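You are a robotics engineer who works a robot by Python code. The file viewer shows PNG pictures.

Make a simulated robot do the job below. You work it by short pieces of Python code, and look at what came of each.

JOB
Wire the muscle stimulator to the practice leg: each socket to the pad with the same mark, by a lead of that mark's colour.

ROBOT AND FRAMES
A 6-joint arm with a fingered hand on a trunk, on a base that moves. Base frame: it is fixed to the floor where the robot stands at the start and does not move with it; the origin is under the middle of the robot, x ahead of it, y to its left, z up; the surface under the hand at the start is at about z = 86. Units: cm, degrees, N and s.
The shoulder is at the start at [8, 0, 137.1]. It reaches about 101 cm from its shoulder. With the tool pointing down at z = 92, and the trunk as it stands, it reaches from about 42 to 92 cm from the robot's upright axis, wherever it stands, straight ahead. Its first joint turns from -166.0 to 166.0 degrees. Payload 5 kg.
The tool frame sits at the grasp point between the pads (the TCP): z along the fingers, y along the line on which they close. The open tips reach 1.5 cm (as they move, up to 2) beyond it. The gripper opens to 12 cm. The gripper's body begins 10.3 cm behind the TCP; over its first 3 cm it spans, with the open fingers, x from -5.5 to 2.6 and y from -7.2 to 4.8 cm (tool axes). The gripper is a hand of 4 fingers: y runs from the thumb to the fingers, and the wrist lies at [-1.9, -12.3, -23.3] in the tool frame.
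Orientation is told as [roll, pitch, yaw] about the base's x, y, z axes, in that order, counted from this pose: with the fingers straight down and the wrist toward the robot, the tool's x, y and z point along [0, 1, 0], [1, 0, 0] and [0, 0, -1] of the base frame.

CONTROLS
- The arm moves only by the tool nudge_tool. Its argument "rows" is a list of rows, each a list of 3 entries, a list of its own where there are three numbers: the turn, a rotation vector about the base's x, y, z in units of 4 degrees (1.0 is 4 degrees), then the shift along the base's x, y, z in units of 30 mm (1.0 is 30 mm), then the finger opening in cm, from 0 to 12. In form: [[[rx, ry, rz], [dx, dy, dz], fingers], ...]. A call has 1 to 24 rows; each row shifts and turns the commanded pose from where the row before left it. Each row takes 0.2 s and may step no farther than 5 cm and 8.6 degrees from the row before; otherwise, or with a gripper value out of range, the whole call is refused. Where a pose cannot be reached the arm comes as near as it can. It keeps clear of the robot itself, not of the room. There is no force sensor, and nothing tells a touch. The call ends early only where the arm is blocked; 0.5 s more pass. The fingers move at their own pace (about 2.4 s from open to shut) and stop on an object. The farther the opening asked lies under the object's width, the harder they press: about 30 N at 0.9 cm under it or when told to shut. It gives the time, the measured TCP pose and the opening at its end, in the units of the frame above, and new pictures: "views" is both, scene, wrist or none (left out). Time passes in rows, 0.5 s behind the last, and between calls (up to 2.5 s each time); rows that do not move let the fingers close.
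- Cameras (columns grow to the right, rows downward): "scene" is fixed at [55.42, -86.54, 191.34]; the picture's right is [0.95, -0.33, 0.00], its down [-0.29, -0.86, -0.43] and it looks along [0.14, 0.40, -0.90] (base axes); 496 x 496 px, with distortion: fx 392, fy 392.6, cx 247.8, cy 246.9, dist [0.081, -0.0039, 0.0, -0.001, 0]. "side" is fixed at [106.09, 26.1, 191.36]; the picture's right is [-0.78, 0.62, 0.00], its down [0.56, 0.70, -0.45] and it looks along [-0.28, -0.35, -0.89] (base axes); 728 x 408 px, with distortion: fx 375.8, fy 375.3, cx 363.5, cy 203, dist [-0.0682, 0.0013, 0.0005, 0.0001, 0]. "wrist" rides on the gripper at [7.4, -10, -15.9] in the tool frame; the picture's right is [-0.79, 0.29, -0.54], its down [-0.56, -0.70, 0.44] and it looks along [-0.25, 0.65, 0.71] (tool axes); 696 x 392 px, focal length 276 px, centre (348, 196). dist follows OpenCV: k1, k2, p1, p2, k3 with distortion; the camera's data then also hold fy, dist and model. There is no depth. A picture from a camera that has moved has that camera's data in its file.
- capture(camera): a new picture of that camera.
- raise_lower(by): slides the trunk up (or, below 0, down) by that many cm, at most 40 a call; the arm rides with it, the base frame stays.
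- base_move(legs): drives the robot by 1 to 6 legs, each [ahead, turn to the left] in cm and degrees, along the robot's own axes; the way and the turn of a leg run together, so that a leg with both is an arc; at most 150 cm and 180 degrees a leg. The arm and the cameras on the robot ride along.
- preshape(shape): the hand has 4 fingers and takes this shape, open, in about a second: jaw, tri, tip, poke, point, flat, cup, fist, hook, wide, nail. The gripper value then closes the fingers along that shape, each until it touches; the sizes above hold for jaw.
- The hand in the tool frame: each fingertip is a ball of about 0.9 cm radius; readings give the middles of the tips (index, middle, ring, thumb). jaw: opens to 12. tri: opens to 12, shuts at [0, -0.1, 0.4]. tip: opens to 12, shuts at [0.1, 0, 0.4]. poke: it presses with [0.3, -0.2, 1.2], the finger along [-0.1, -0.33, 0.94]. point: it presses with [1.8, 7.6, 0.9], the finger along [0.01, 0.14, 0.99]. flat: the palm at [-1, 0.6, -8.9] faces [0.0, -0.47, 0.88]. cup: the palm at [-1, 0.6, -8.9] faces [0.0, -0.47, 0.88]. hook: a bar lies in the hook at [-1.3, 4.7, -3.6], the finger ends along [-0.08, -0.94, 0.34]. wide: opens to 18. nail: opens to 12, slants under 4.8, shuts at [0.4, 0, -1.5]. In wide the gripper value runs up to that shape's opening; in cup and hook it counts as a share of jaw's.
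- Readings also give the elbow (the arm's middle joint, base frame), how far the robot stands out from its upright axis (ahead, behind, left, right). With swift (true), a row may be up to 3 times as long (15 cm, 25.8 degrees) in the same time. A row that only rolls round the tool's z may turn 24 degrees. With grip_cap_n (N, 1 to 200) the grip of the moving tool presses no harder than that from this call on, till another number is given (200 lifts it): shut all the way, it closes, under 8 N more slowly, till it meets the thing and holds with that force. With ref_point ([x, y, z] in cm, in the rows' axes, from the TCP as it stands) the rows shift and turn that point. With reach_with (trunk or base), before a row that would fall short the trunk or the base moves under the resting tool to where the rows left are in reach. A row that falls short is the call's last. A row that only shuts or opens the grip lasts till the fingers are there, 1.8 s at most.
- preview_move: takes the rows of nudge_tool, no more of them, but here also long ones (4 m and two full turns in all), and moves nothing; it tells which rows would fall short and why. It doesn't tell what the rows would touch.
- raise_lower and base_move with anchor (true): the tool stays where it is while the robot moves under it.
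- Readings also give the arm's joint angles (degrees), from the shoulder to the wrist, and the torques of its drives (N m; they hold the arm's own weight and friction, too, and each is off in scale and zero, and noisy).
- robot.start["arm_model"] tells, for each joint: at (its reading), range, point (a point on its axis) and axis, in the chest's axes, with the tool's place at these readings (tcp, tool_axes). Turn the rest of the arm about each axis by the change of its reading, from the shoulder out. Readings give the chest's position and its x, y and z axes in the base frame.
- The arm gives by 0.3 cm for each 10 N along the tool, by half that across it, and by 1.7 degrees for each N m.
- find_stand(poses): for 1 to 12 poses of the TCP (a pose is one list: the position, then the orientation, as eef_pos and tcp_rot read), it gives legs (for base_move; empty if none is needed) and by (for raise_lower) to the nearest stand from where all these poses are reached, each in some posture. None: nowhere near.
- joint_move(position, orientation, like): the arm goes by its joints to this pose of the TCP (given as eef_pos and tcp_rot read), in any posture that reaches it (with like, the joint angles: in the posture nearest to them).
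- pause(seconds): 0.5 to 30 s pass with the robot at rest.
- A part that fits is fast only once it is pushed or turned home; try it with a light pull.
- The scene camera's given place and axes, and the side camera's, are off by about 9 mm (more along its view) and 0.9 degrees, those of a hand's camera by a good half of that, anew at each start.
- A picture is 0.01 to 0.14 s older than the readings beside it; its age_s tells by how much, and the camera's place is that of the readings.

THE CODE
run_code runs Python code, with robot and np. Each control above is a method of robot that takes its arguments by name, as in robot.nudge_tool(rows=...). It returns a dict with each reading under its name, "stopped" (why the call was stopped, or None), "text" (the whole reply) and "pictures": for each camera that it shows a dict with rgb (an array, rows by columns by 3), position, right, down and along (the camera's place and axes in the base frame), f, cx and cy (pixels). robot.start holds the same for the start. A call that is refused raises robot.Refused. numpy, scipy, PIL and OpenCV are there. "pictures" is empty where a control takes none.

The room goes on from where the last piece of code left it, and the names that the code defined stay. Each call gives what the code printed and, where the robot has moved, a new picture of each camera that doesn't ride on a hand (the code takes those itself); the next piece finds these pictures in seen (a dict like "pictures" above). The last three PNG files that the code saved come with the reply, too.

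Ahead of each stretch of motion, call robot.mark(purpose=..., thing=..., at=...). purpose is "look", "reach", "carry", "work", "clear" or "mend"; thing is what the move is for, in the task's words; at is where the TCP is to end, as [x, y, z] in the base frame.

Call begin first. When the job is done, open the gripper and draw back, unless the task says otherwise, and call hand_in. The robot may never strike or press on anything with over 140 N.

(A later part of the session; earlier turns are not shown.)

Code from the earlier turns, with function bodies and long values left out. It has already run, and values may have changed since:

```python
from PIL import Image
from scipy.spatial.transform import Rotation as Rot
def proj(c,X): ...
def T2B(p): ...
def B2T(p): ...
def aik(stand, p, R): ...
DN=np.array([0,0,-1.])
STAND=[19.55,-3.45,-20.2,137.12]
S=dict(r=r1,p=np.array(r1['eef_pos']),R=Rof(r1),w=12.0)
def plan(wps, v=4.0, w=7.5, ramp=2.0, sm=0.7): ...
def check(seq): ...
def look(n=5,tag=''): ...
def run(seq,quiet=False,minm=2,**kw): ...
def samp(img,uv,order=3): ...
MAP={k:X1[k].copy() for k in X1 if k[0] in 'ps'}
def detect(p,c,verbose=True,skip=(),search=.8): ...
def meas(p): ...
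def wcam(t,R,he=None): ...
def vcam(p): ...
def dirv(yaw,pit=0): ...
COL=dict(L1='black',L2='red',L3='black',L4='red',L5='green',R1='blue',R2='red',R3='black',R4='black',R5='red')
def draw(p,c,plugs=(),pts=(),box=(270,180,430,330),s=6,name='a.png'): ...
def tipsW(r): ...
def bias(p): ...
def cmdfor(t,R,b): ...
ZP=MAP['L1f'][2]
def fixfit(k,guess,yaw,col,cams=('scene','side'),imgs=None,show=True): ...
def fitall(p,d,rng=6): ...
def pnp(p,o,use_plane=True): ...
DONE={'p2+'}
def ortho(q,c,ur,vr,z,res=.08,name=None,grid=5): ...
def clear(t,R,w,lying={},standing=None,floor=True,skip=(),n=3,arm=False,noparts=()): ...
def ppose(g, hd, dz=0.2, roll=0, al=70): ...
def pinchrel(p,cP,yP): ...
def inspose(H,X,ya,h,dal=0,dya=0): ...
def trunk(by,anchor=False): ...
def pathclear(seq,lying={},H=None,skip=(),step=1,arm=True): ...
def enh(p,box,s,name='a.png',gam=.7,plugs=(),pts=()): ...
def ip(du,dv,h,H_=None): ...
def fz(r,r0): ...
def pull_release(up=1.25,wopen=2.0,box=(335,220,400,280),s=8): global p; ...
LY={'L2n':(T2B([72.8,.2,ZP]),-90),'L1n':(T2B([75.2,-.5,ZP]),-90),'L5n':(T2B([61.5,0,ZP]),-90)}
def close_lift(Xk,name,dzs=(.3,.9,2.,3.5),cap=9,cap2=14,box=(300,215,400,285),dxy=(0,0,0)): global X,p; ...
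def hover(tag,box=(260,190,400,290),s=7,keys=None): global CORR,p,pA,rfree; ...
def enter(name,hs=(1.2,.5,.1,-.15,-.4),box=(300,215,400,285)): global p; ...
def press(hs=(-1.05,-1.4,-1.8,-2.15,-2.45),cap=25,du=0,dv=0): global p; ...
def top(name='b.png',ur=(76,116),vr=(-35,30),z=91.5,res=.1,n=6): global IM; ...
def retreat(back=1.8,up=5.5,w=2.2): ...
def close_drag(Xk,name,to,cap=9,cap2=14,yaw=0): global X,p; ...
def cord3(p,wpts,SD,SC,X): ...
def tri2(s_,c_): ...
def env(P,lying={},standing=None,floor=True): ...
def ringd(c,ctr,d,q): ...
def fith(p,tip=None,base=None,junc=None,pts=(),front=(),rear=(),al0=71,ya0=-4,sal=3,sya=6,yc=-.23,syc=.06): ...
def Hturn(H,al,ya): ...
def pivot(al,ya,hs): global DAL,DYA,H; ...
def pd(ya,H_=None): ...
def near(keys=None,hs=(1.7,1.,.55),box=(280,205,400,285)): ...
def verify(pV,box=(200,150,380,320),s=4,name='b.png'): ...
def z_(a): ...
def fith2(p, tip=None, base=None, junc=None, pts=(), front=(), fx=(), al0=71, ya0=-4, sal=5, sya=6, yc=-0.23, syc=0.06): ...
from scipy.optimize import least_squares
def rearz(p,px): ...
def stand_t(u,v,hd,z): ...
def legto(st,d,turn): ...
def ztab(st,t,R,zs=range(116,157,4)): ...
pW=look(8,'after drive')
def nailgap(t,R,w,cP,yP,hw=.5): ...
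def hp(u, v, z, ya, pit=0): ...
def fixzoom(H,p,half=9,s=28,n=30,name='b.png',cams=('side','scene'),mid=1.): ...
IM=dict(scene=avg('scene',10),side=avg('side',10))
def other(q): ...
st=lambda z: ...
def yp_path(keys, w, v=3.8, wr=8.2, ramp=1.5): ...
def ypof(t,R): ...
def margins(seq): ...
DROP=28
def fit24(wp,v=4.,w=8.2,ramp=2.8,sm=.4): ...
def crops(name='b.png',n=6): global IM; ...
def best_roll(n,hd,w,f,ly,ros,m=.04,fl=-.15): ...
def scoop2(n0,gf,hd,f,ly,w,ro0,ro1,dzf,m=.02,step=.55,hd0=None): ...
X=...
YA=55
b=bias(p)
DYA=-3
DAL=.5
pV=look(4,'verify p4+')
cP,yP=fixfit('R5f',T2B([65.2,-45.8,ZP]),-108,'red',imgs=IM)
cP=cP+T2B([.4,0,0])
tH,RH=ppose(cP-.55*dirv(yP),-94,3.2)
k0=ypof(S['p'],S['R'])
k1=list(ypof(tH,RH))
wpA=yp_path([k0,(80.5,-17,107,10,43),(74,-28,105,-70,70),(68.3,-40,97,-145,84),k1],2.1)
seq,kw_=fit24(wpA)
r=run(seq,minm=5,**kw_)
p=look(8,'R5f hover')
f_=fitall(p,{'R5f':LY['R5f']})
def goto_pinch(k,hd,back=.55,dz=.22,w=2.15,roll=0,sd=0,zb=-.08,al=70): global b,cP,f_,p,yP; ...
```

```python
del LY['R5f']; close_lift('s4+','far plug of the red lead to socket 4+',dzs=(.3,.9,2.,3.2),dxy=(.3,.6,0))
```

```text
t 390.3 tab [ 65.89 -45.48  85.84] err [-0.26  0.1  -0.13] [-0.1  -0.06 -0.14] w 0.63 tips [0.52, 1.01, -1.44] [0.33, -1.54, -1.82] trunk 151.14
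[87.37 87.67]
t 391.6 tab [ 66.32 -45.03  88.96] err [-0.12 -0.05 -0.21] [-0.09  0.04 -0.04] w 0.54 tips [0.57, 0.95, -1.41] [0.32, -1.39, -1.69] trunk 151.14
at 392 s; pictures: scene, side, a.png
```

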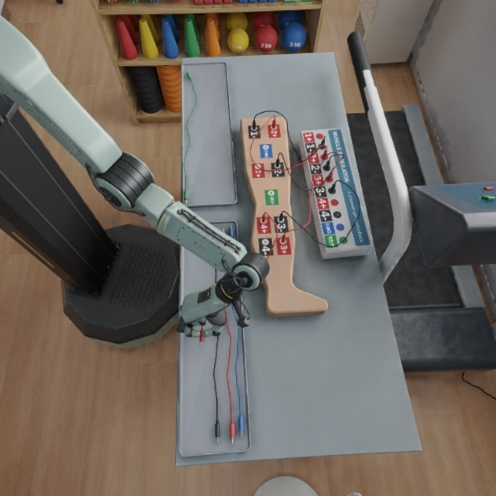

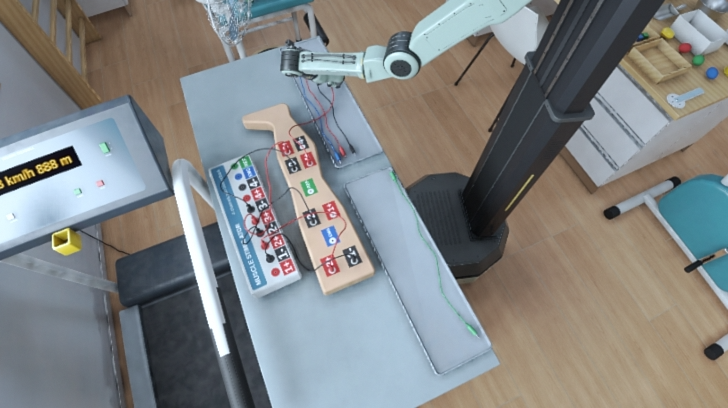

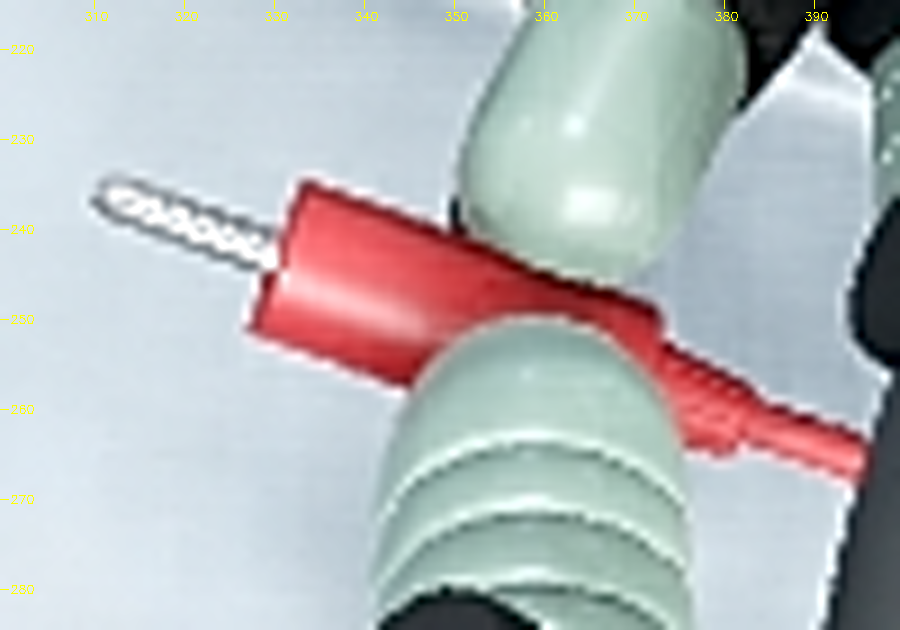

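```python
p['pose']=meas(p); H=fith2(p,tip=(310,235.3),base=(330.3,242.6),junc=(382,261.3),pts=[(328,251.6),(335,254.2),(343,257),(335,234.7),(345,238.2),(368,247.2)],yc=-.27,ya0=-3,al0=70.5,sal=3)
def carry_high(k,ya,drop,mid=None):
    global YA,DAL,DYA,b,X,DROP,wpA
    YA=ya; DAL=0; DYA=0; b=(T2B([-.33,.25,-.12]),np.eye(3)); X=MAP[k]; DROP=drop
    tE,RE,_=ip(0,0,2.6+DROP); kE=ypof(tE,RE); k0=list(ypof(S['p'],S['R'])); k0[3]-=360 if k0[3]>0 else 0; print(np.round(k0,1),np.round(kE,1),aik(STAND,tE,RE).round())
    dv=kE[1]+4.5; dz=kE[2]-126
    mid=mid or [(70.5,-40,97,-150,86),(78,-33,105,-80,78),(87,-28+dv*.3,112+dz*.4,0,66),(97,-19+dv*.6,119+dz*.8,75,35),(103.5,-9+dv*.9,124+dz,kE[3]-9,5)]
    wpA=yp_path([k0]+mid+[kE],0.); wpA[-1]=(tE,RE,0.); seq,kw_=fit24(wpA); print(check(seq),pathclear(seq,LY)); return seq,kw_
seq,kw_=carry_high('s4+',119,26.3)
print('cord span',max(np.linalg.norm(a+R_@(H['c']-2.15*H['d'])-MAP['p4+']-[0,0,3.5]) for a,R_,_ in seq))
r=run(seq,minm=4,**kw_); p=look(4,'high over s4+'); Image.fromarray(p['rgb']).save('a.png'); crops()
```

```text
in hand [ 0.8  -0.31 -0.92 69.94 -2.26] sd [0.04 0.06 0.1  2.72 1.64] tip [ 3.38 -0.42  0.03] worst 1.7 back 0.59 off 0.44 tip-hole [-40.03 -39.7   -1.8 ] dir [-0.06 -1.   -0.  ] [ 0.2  0.2  0.6 -0.4  0.3 -1.2 -1.7  0.   0.8 -0.2 -0.1  0.  -0.2 -0.2  0.1]
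[  66.5  -44.8   90.8 -181.9   90.4] [106.2  -8.8 124.3 119.    0.6] [   7.   53.   51.   76.  -95. -153.]
rows 24 max deg, cm [15.6  4.5]
(24, 'margin', np.float64(6.2), 'min|q6|', 88, 'maxstep', 15) ((3.67, 'table', 'idx1'), 0)
cord span 38.34128634582211
t 397.1 tab [107.28  -7.86 123.87] err [-0.31  0.08 -0.24] [ 0.1  0.1 -0.1] w 0.41 tips [0.45, 1.05, -1.46] [0.34, -1.41, -1.69] trunk 151.14
at 397 s; pictures: scene, side, a.png, b.png
```

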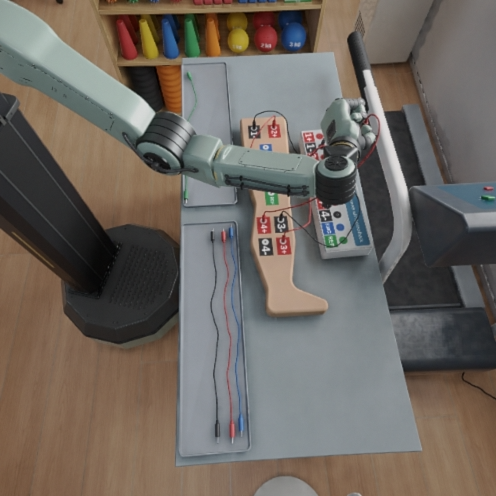

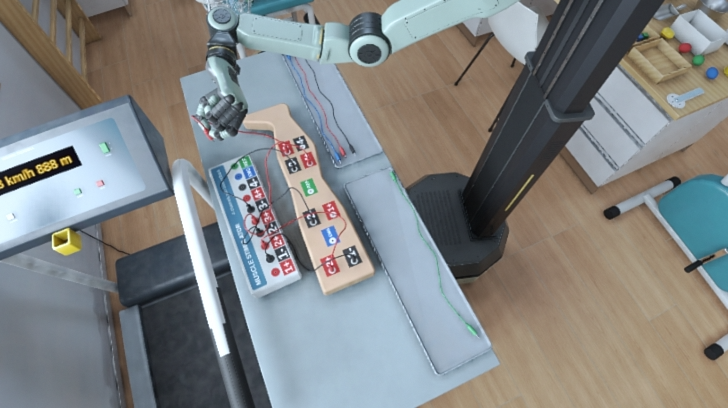

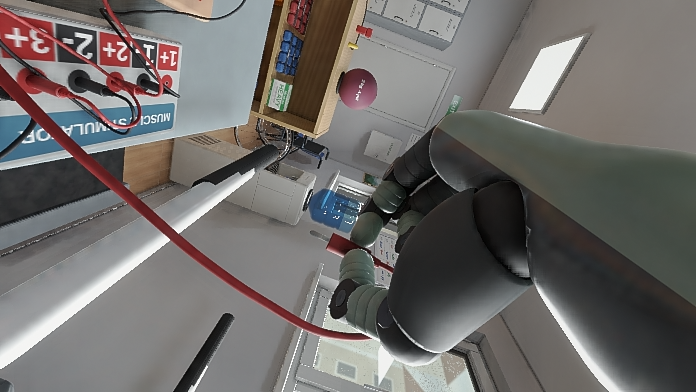

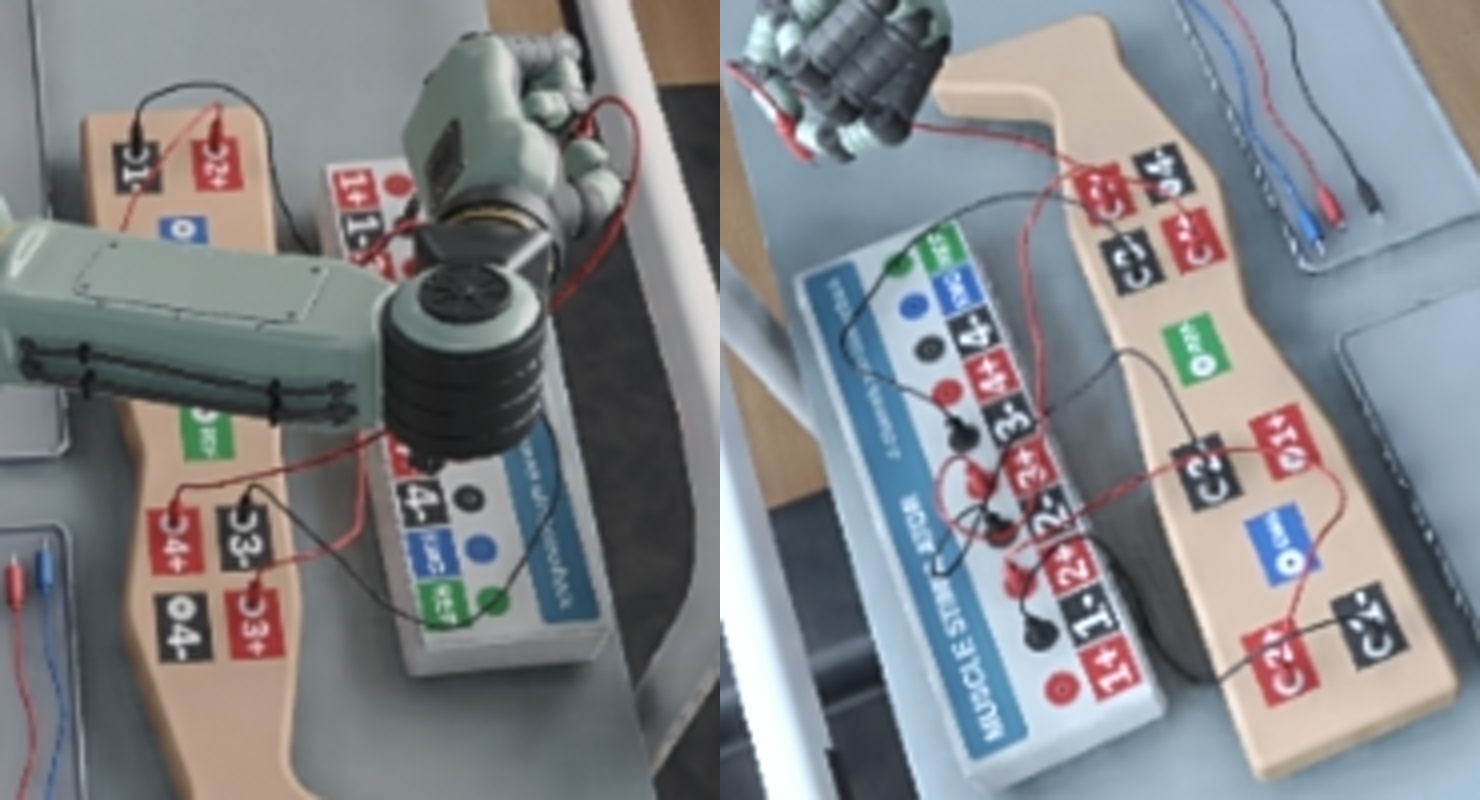

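```python
r=trunk(-DROP+.15); hover('over s4+',box=(240,170,400,290),s=6); crops()
t0,R0=p['pose']; enh(p,(295,218,395,278),10,name='c.png',gam=.6,plugs=[(t0+R0@H['c'],R0@H['d'])])
```

```text
t 400.8 trunk 125.08 tab [107.26  -7.94  97.95] err [-0.33  0.   -0.01] w 0.41 None
tip-hole [ 0.04 -0.2   2.85] bias [-0.28  0.04 -0.02]
at 401 s; pictures: scene, side, a.png, b.png, c.png
```

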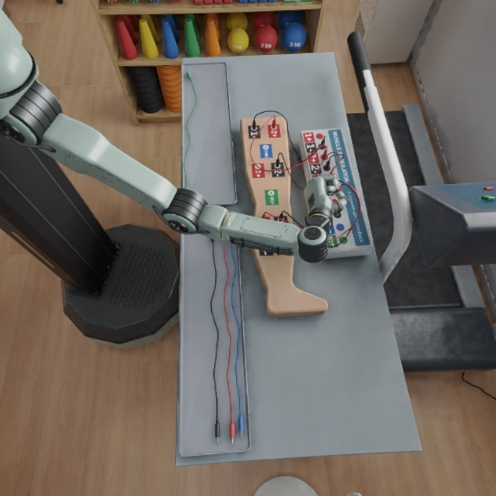

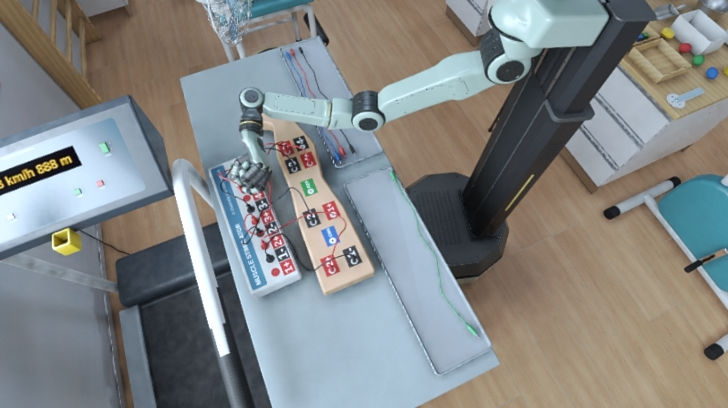

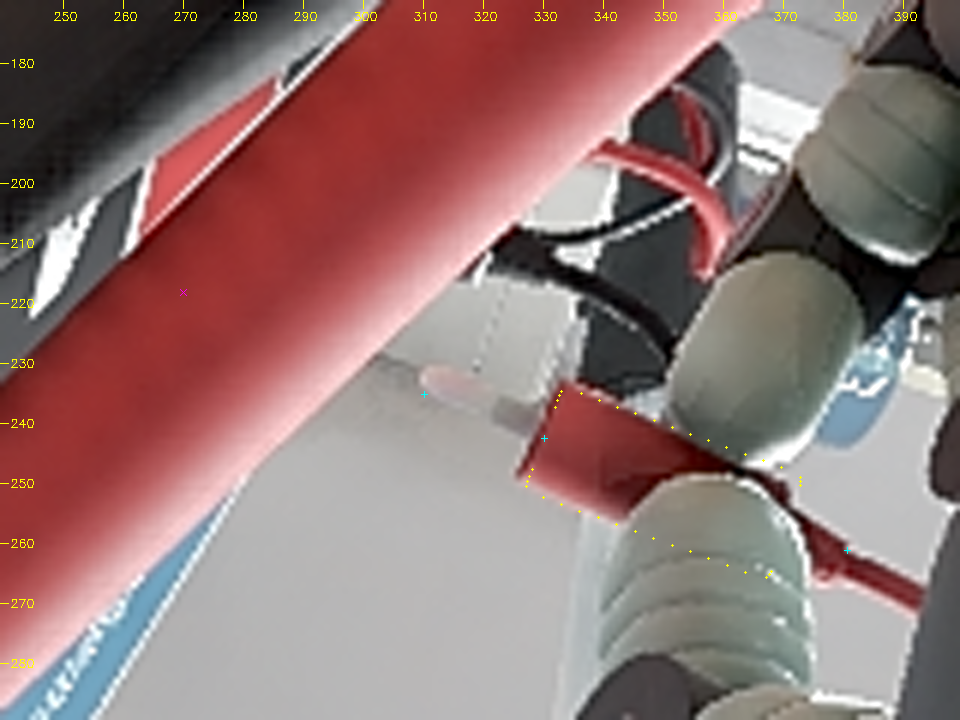

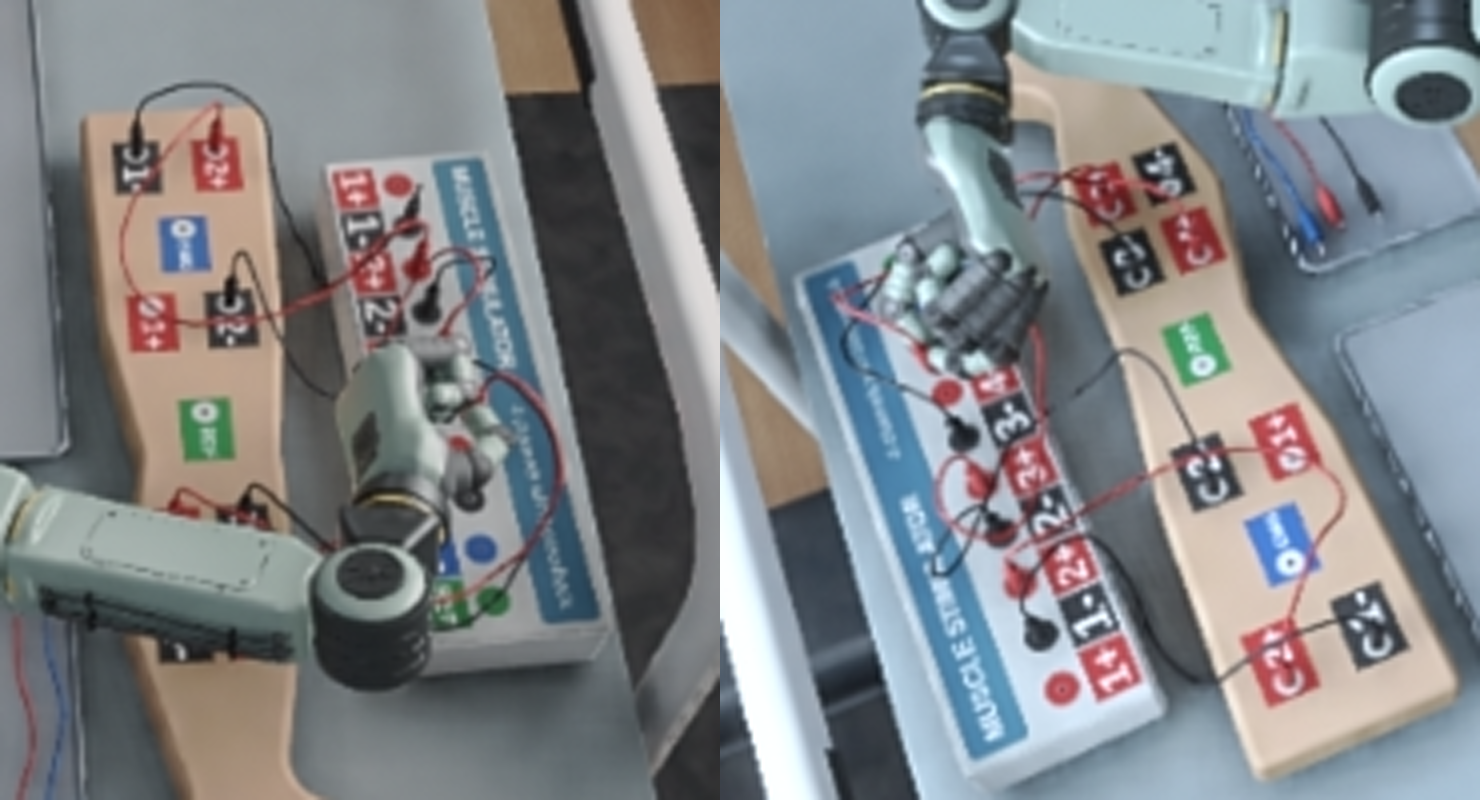

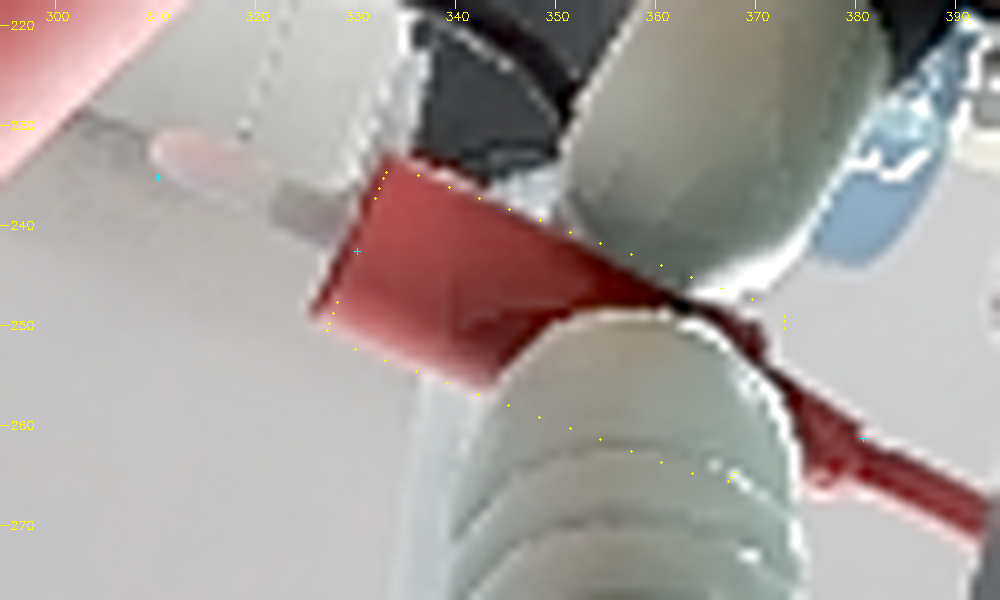

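```python
c=vcam(p)
draw(p,c,[(MAP[k]+[0,0,1.37],DN) for k in DONE if k[0]=='s'],[MAP[k] for k in MAP if k not in DONE and (MAP[k]-c['t'])@c['R'][:,2]>2],(0,0,450,392),2)
kw=dict(tip=(309.5,231.7),base=(329,240.8),junc=(379,263.3),pts=[(327,250),(335,253.5),(342,256.6),(335,233),(345,237.4)],yc=-.3,ya0=0,al0=71,sal=2)
p['pose']=(meas(p)[0]+T2B([-.17,.22,0]),meas(p)[1]); H=fith2(p,**kw); fixzoom(H,p,half=11,s=23)
```

```text
in hand [ 0.94 -0.36 -0.96 71.45  1.27] sd [0.04 0.07 0.12 1.94 1.32] tip [ 3.55 -0.3  -0.09] worst 1.2 back 0.69 off 0.40 tip-hole [-0.34  0.05  2.74] dir [-0.05  0.04 -1.  ] [-0.5 -0.2 -0.1  0.4  0.7 -0.5 -0.7  0.3  0.3  0.1 -0.5 -1.2  0.2  0.2]
at 401 s; pictures: a.png, b.png
```

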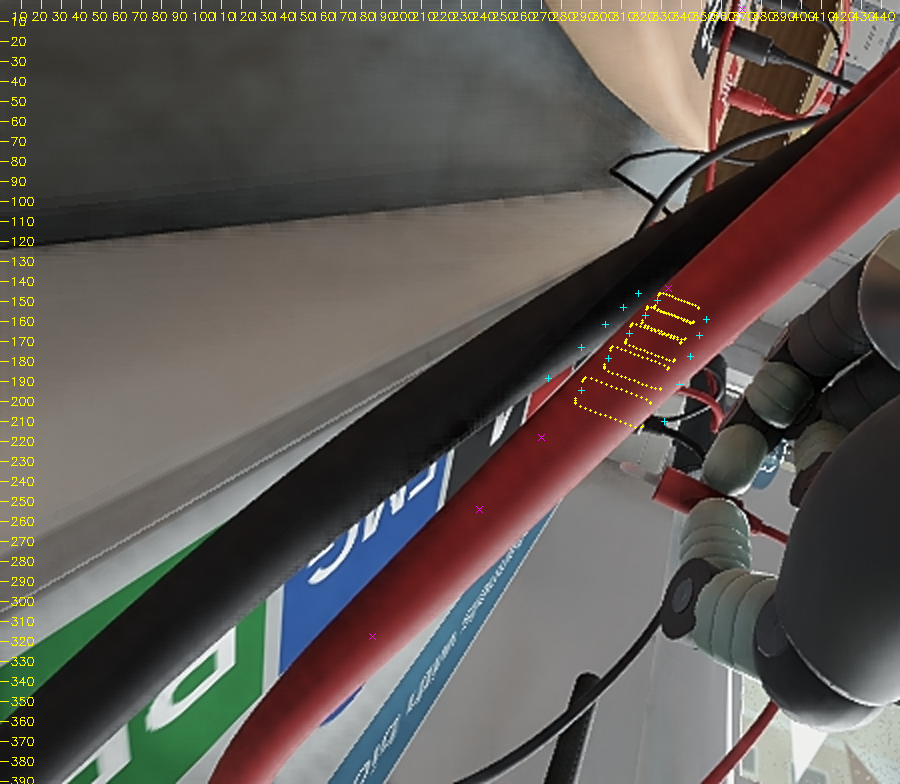

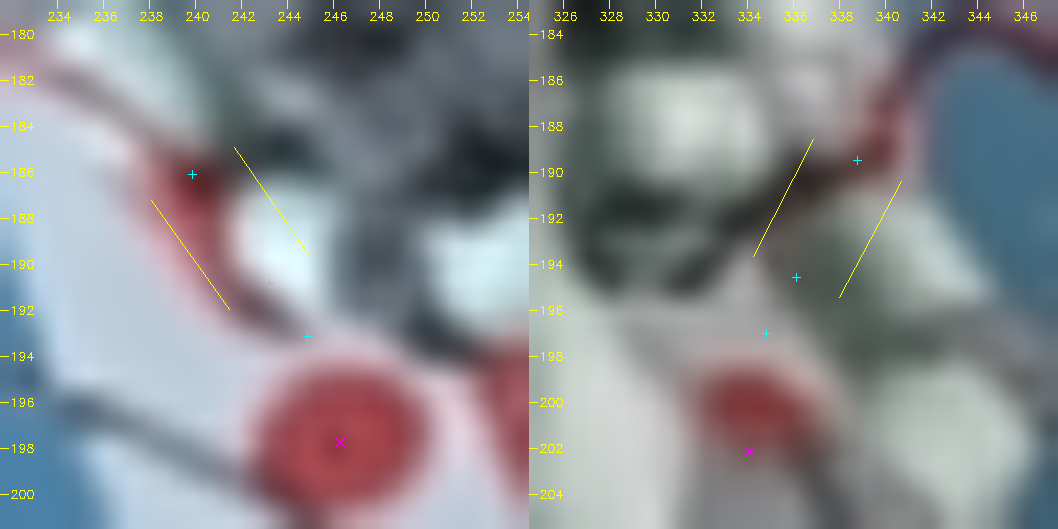

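```python
pnp(pW,{k:v for k,v in detect(pW,wcam(*meas(pW)),False).items() if k not in('s1-','s2+','s2-','s3+')})
ur,vr=(99,113),(-25,-6)
A=ortho(pW,vcam(pW),ur,vr,91.89,.03,grid=1); Bq=ortho(p,vcam(p),ur,vr,91.89,.03,grid=1)
Image.fromarray(np.hstack([A,Bq])).save('a.png'); Image.fromarray((.5*A+.5*Bq).astype(np.uint8)).save('b.png')
```

```text
pnp ['s1+', 's3-', 's4+', 's4-', 'sEMG', 'sREF'] [0.01 0.   0.01] res 0.2
at 401 s; pictures: a.png, b.png
```

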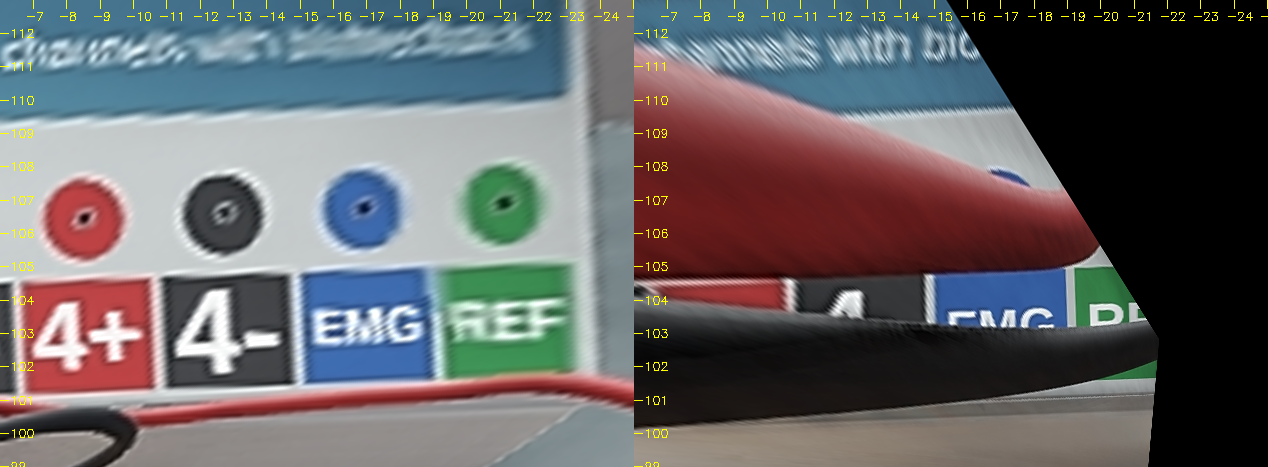

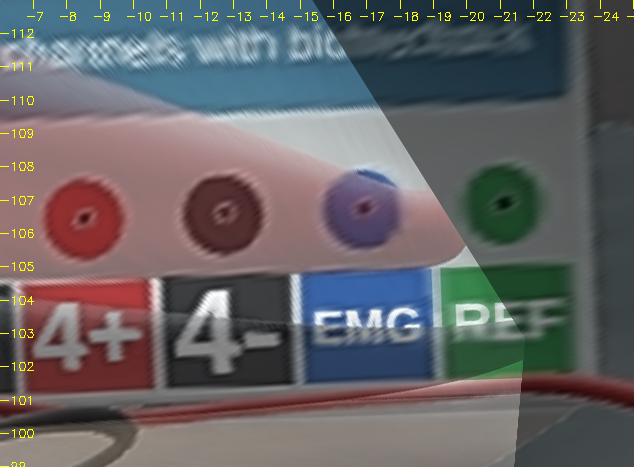

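```python
from scipy.ndimage import gaussian_filter,binary_erosion
def rectf(q,c,ur,vr,z,res):
    us=np.arange(ur[1],ur[0],-res); vs=np.arange(vr[1],vr[0],-res); U,V=np.meshgrid(us,vs,indexing='ij'); P_=np.c_[U.ravel(),V.ravel(),np.full(U.size,z)]@np.array([T2B(e) for e in np.eye(3)]); uv=proj(c,P_)
    return np.dstack([samp(q['f32'][...,i],uv,1).reshape(U.shape) for i in range(3)]),U,V
def align(p,ref,boxes,z=91.89,res=.05,sig=(2.5,1.2)):
    t0,R0=p['pose']; refs=[gaussian_filter(rectf(ref,vcam(ref),ur,vr,z,res)[0],(sig[1],sig[1],0)) for ur,vr in boxes]
    def rs(x):
        c=wcam(t0+T2B(x[:3]),Rot.from_rotvec(np.radians(x[3:])).as_matrix()@R0); o=[]
        for (ur,vr),A in zip(boxes,refs):
            Bq=gaussian_filter(rectf(p,c,ur,vr,z,res)[0],(sig[0],sig[0],0)); a=A-A.mean((0,1)); b_=Bq-Bq.mean((0,1)); o.append(((a/a.std()-b_/b_.std())/np.sqrt(a.size)*12).ravel())
        return np.r_[np.concatenate(o),x[:3]/[.2,.2,.1],x[3:]/.15]
    s=least_squares(rs,np.zeros(6),diff_step=None,x_scale=.05,jac=lambda x:np.array([(rs(x+e*.01)-rs(x-e*.01))/.02 for e in np.eye(6)]).T); print('align',s.x,'cost',s.cost,(rs(np.zeros(6))**2).sum()/2)
    return t0+T2B(s.x[:3]),Rot.from_rotvec(np.radians(s.x[3:])).as_matrix()@R0
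pose_=align(p,pW,[((103.85,104.55),(-11.3,-10.1)),((103.4,104.6),(-15.6,-14.1)),((103.3,104.8),(-19.8,-18.3)),((109.3,110.2),(-16.5,-13.5)),((110.6,112.4),(-15,-10))])
print(B2T(pose_[0]-meas(p)[0]))
Bq=ortho(p,wcam(*pose_),ur,vr,91.89,.03,grid=1); Image.fromarray((.5*A+.5*Bq).astype(np.uint8)).save('b.png')
print('tip-hole',B2T(pose_[0]+pose_[1]@H['tip']-X))
```

```text
align [ 0.09  0.05 -0.02  0.   -0.05 -0.02] cost 37.38650487071401 43.63811052808955
[-0.08  0.27 -0.02]
tip-hole [-0.24  0.11  2.72]
at 401 s; pictures: b.png
```

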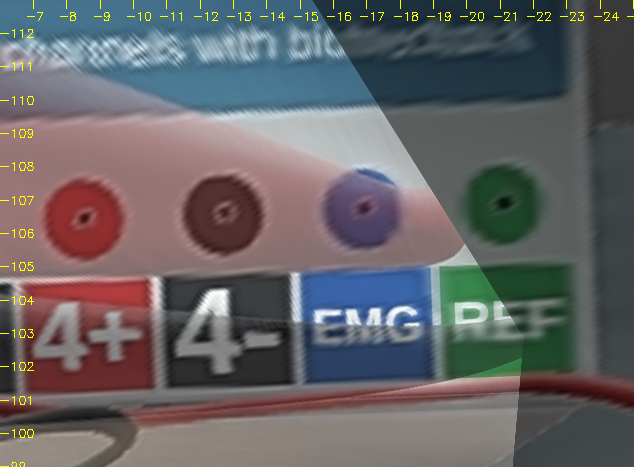

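```python
p['pose']=pose_; CORR=pose_[0]-meas(p)[0]; pA=p; kw.update(yc=-.28); H=fith2(p,**kw); b=bias(p); DYA=-3; print(B2T(b[0]))
print(clear(*inspose(H,X,YA,-1.7,DAL,DYA),.5,LY,arm=True,n=5))
enter('red lead plug into socket 4+',hs=(1.9,1.1,.45,.05,-.25,-.5))
```

```text
in hand [ 0.94 -0.35 -0.95 71.46  1.25] sd [0.05 0.08 0.13 1.94 1.33] tip [ 3.55 -0.29 -0.08] worst 1.5 back 0.69 off 0.40 tip-hole [-0.23  0.12  2.72] dir [-0.05  0.04 -1.  ] [-0.5 -0.3 -0.1  0.4  0.7 -0.5 -0.7  0.3  0.3  0.1 -0.5 -1.5  0.2  0.2]
[-0.36  0.32 -0.03]
[(0.82, 'stim', 'idx1'), (1.28, 's3-', 'idx1'), (2.62, 'leg', 'cam'), (3.52, 'table', 'cam'), (4.82, 's3+', 'idx1')]
(6, 'margin', np.float64(11.6), 'min|q6|', 94, 'maxstep', 1) [(0.62, 'stim', 'idx1'), (1.28, 's3-', 'idx1'), (2.62, 'leg', 'cam')]
t 402.5 tab [107.41  -7.83  94.77] err [-0.32  0.24 -0.  ] [-0.17  0.11 -0.21] w 0.36 tips [0.45, 1.05, -1.46] [0.37, -1.45, -1.69] trunk 125.09
 tip-hole [-0.04  0.16 -0.48] F [0.5 0.  2.7] w 0.36 slip [-1.52  1.81]
rear [ 1.01 -0.04]
at 403 s; pictures: scene, side, a.png
```

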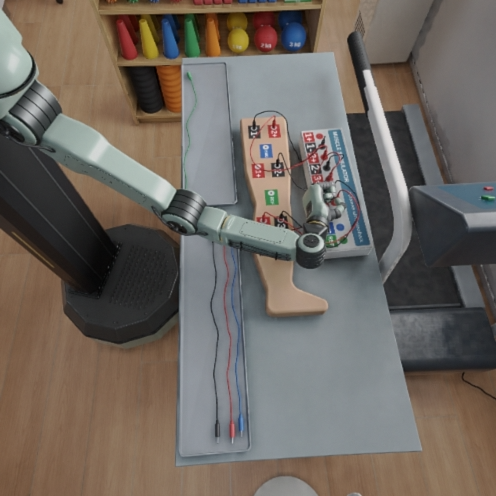

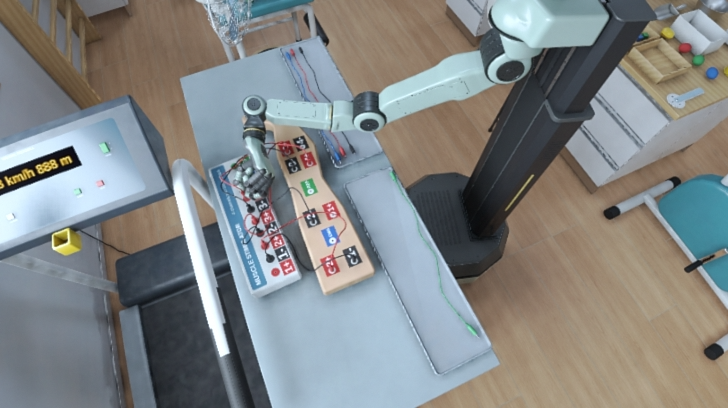

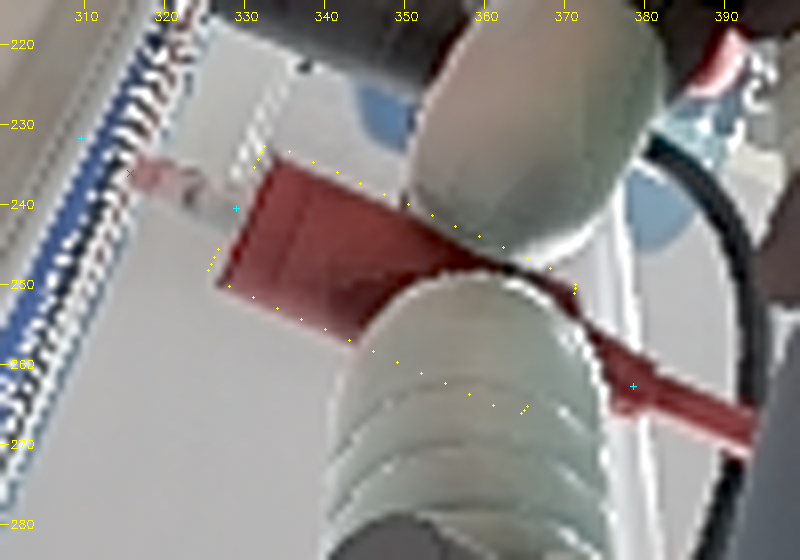

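```python
press(hs=(-.85,-1.25,-1.7,-2.1,-2.45),cap=25,dv=-.08)
```

```text
t 404.0 tab [107.32  -7.88  93.51] err [-0.41  0.26  0.69] [-0.11 -0.2  -0.22] w 0.14 tips [0.45, 1.05, -1.46] [0.08, -1.31, -1.62] trunk 125.05
 tip-hole [-0.08  0.07 -1.73] F [-0.6  1.4 13.4] w 0.14 slip [9.24 2.39]
at 404 s; pictures: scene, side, a.png
```

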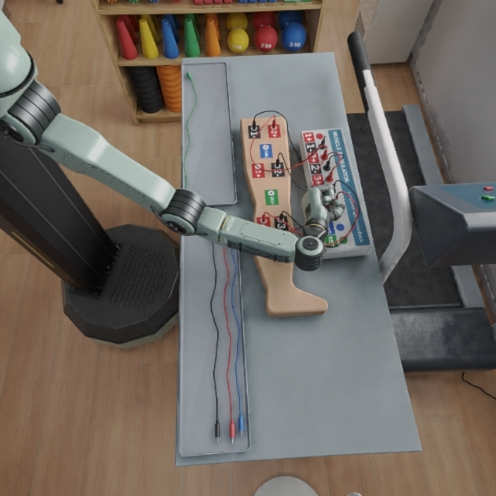

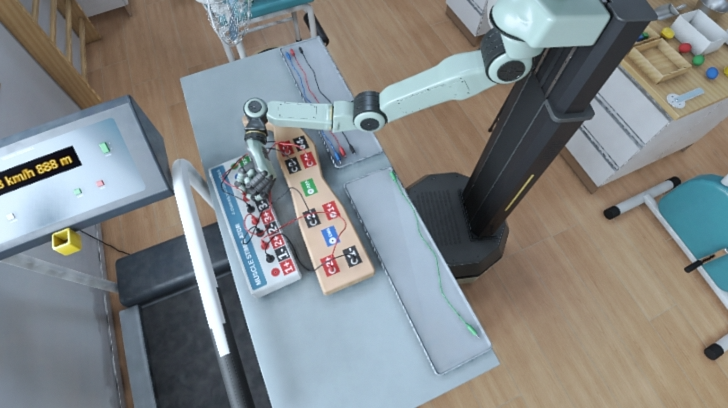

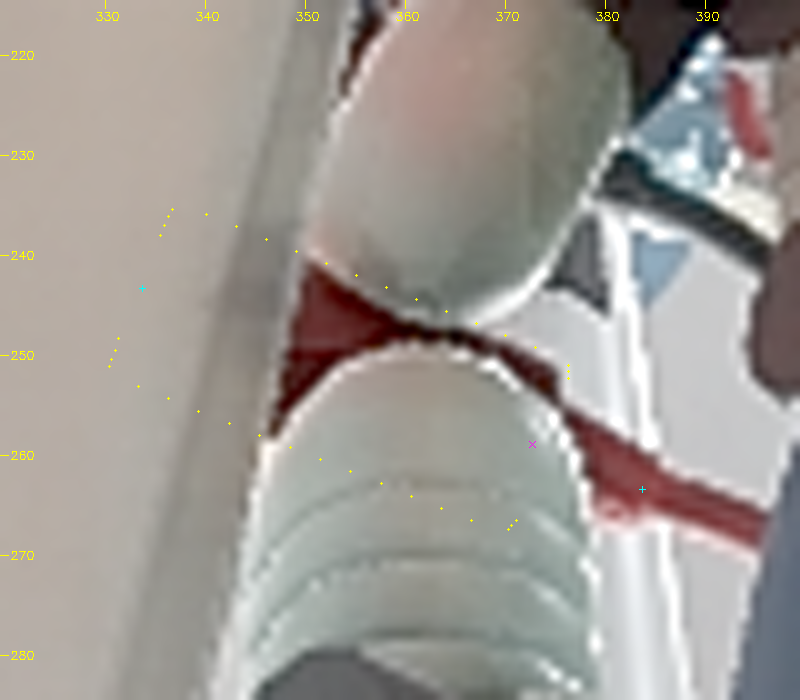

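```python
pull_release(up=1.22,box=(325,220,400,280)); DONE.add('s4+')
seq=plan(retreat(back=2.5,up=6),v=3); r=run(seq); pV=look(4,'verify s4+'); verify(pV,box=(0,0,450,392),s=2,name='c.png'); crops()
```

```text
t 404.8 tab [107.56  -8.06  93.69] err [-0.16  0.09 -0.35] [-0.18  0.33 -0.21] w 0.15 tips [0.67, 0.94, -1.49] [0.27, -1.2, -1.74] trunk 124.95
pull F [ 0.2  0.3 -4.1] rise 0.18
t 405.7 tab [107.55  -8.09  93.65] err [-0.18  0.05 -0.09] [-0.03  0.07 -0.31] w 0.55 tips [0.52, 1.25, -1.47] [0.25, -1.51, -1.61] trunk 124.98
t 408.2 tab [105.28  -9.09  99.66] err [-0.26  0.26 -0.08] [-0.08  0.16 -0.21] w 2.18 tips [0.37, 2.01, -1.47] [0.36, -2.11, -1.68] trunk 124.97
at 408 s; pictures: scene, side, a.png, c.png, b.png
```

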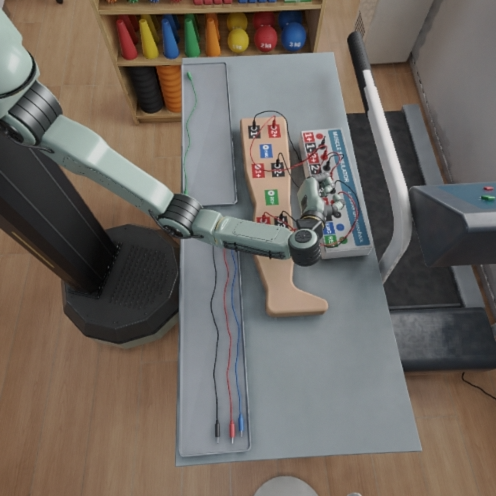

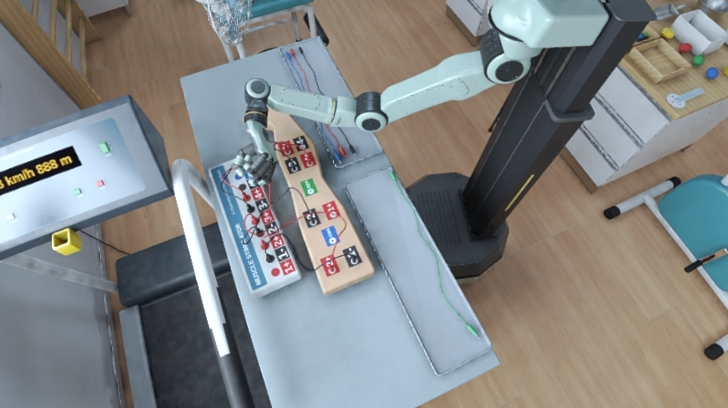

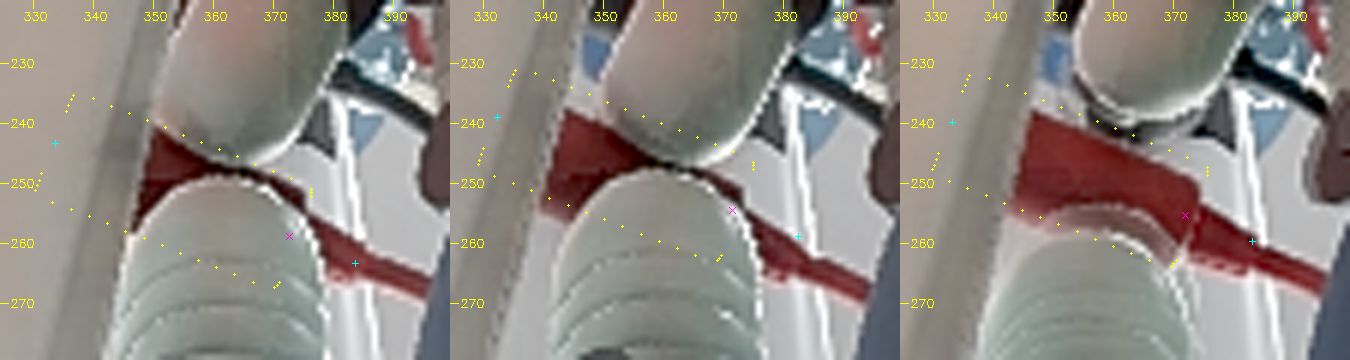

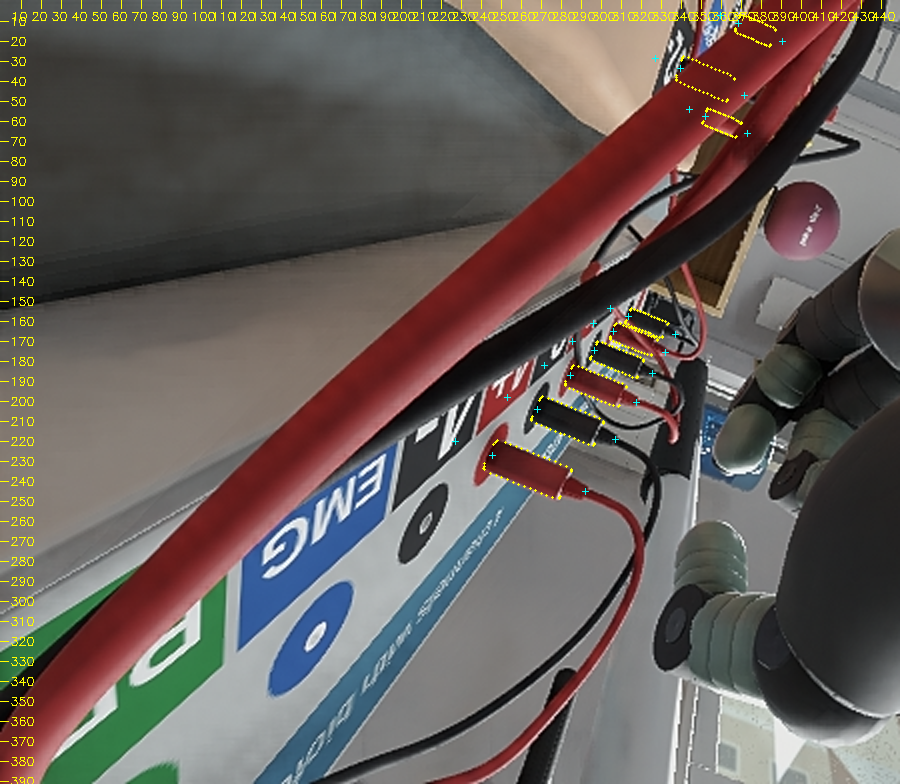

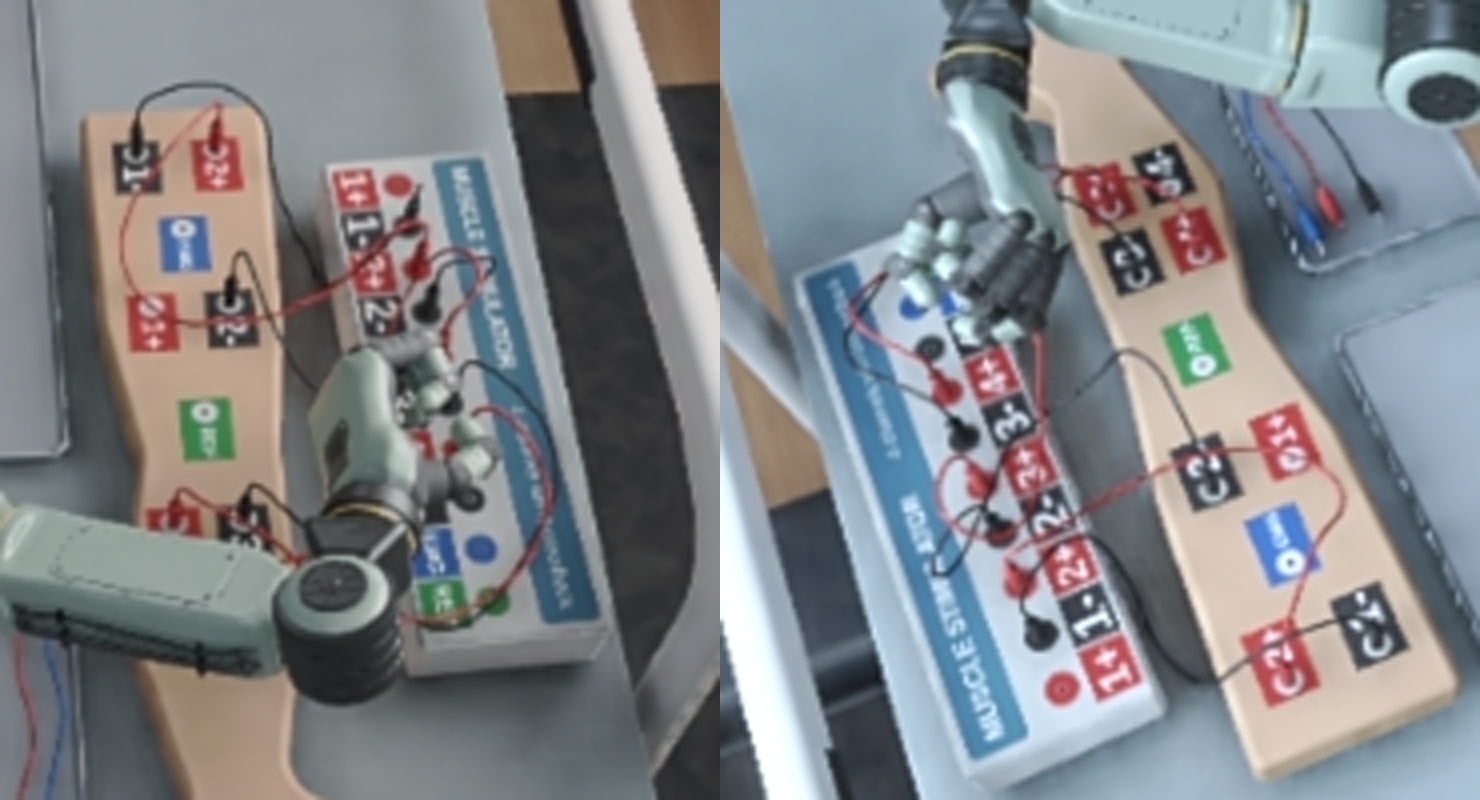

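```python
robot.mark(purpose='reach',thing='black lead for 4- in the right tray',at=[float(x) for x in T2B([67.2,-15.3,86])])
r=trunk(22); top('b.png',ur=(58,116),vr=(-75,30),z=87.3,res=.15,n=10)
for k in('R3n','R2n','R1n'): print(B2T(LY[k][0])); fixfit(k,LY[k][0],90,COL[k[:2]],imgs=IM)
LY['R2n']=(T2B([72.95,-15.15,ZP]),88.); LY['R1n']=(T2B([75.3,-14.0,ZP]),87.)
cP,yP=LY['R3n']; ly={k:v for k,v in LY.items() if k!='R3n'}
W=scoop2(cP+.8*dirv(0)-.3*dirv(90),T2B([67.3,-15.35,0]),96,'i',ly,2.0,10,0,.24,hd0=96,m=.03); print(margins(W))
```

```text
t 411.4 trunk 146.88 tab [105.25  -9.19 121.61] err [-0.29  0.16 -0.13] w 2.18 None
[ 69.65 -14.75  87.31]
R3n scene [ 69.3 -14.9] 92.9 0.76
R3n side [ 69.54 -14.78] 88.8 1.0
[ 72.87 -15.19  87.31]
R2n scene [ 72.8  -15.07] 88.9 0.6
R2n side [ 72.94 -15.33] 86.3 0.68
[ 75.23 -14.03  87.31]
R1n scene [ 75.22 -13.89] 86.2 0.47
R1n side [ 75.2 -14.2] 87.2 0.62
sweep 2.0 [(10, 0.59, [0.51, 0.24]), (8, 0.52, [0.37, 0.2]), (5, 0.44, [0.24, 0.17]), (2, 0.33, [0.07, 0.11])] [(0.22, 'R2n', 'idx2'), (1.43, 'rimR', 'th1'), (1.76, 'R1n', 'idx2')]
[33, 31, 30, 29, 27]
at 411 s; pictures: scene, side, b.png
```

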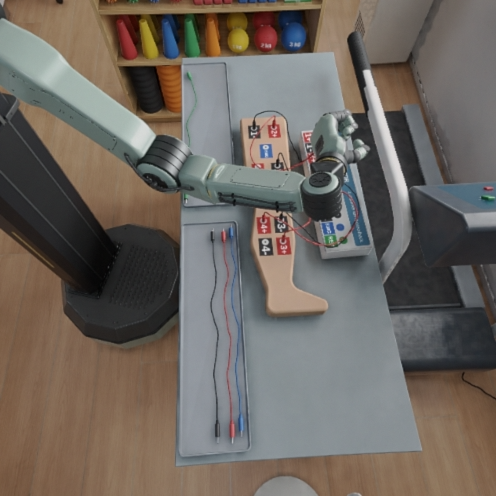

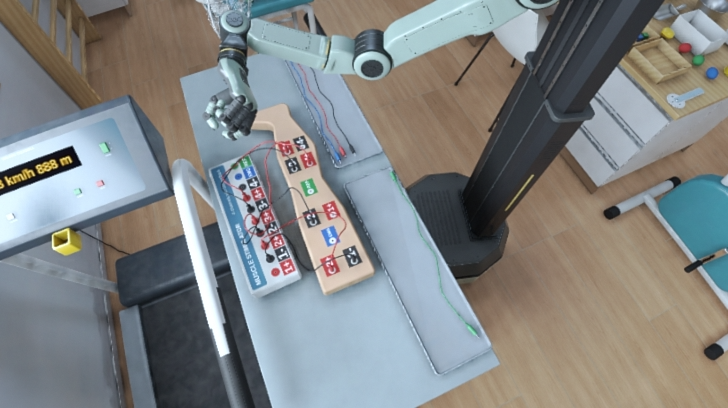

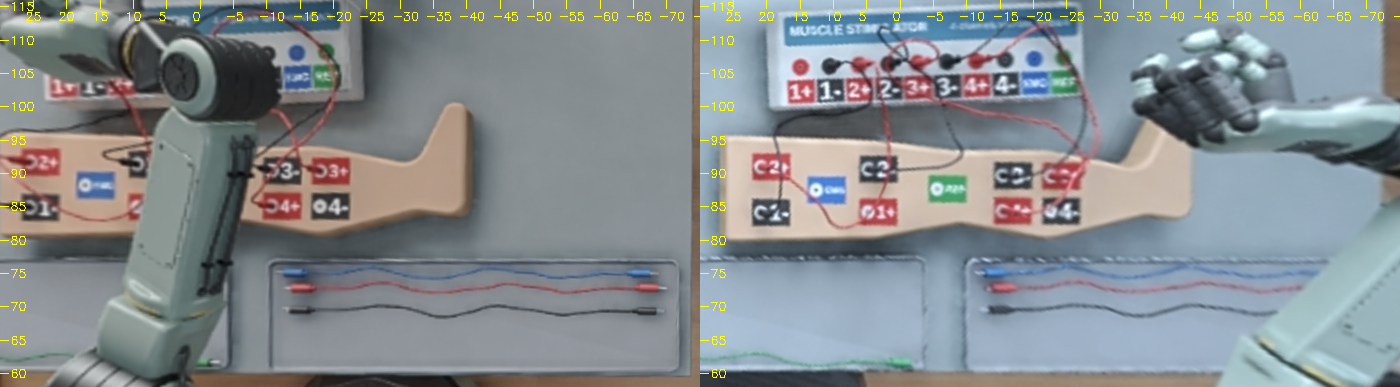

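```python
tH,RH=W[0][0]+[0,0,2.8],W[0][1]; k0=ypof(S['p'],S['R']); kH=ypof(tH,RH); print(np.round(k0,1),np.round(kH,1))
wpA=yp_path([k0,(90,-12,114,70,25),(75,-15,101,18,72),(kH[0]+.6,kH[1],93.5,6,88)],2.0)[:-8]+[(tH+[0,0,2.3]+T2B([.6,0,0]),RH,2.0,.8),(tH,RH,2.0,.6)]
seq,kw_=fit24(wpA,v=4.2,ramp=2); print(check(seq),pathclear(seq,LY))
r=run(seq,minm=6,**kw_); p=look(2); p=look(8,'R3n hover')
f_=fitall(p,{k:LY[k] for k in('R3n',)})
draw(p,vcam(p),[(c_,dirv(y)) for c_,y in f_.values()]+[(LY['R2n'][0],dirv(LY['R2n'][1]))],[],(280,170,420,310),7)
```

```text
[104.1 -10.2 121.9 119.1  -1. ] [ 69.1 -15.6  90.7  10.1  89.8]
rows 22 max deg, cm [8.2 2.9]
(22, 'margin', np.float64(18.0), 'min|q6|', 85, 'maxstep', 12) ((2.3, 'R3n', 'th1'), 21)
t 416.2 tab [ 69.2  -15.29  88.91] err [-0.29  0.07 -0.19] [ 0.12 -0.19  0.02] w 2.18 tips [0.37, 2.01, -1.47] [0.3, -2.01, -1.71] trunk 146.89
R3n [ 69.22 -15.06] 93.8 17 0.22
at 416 s; pictures: scene, side, a.png
```

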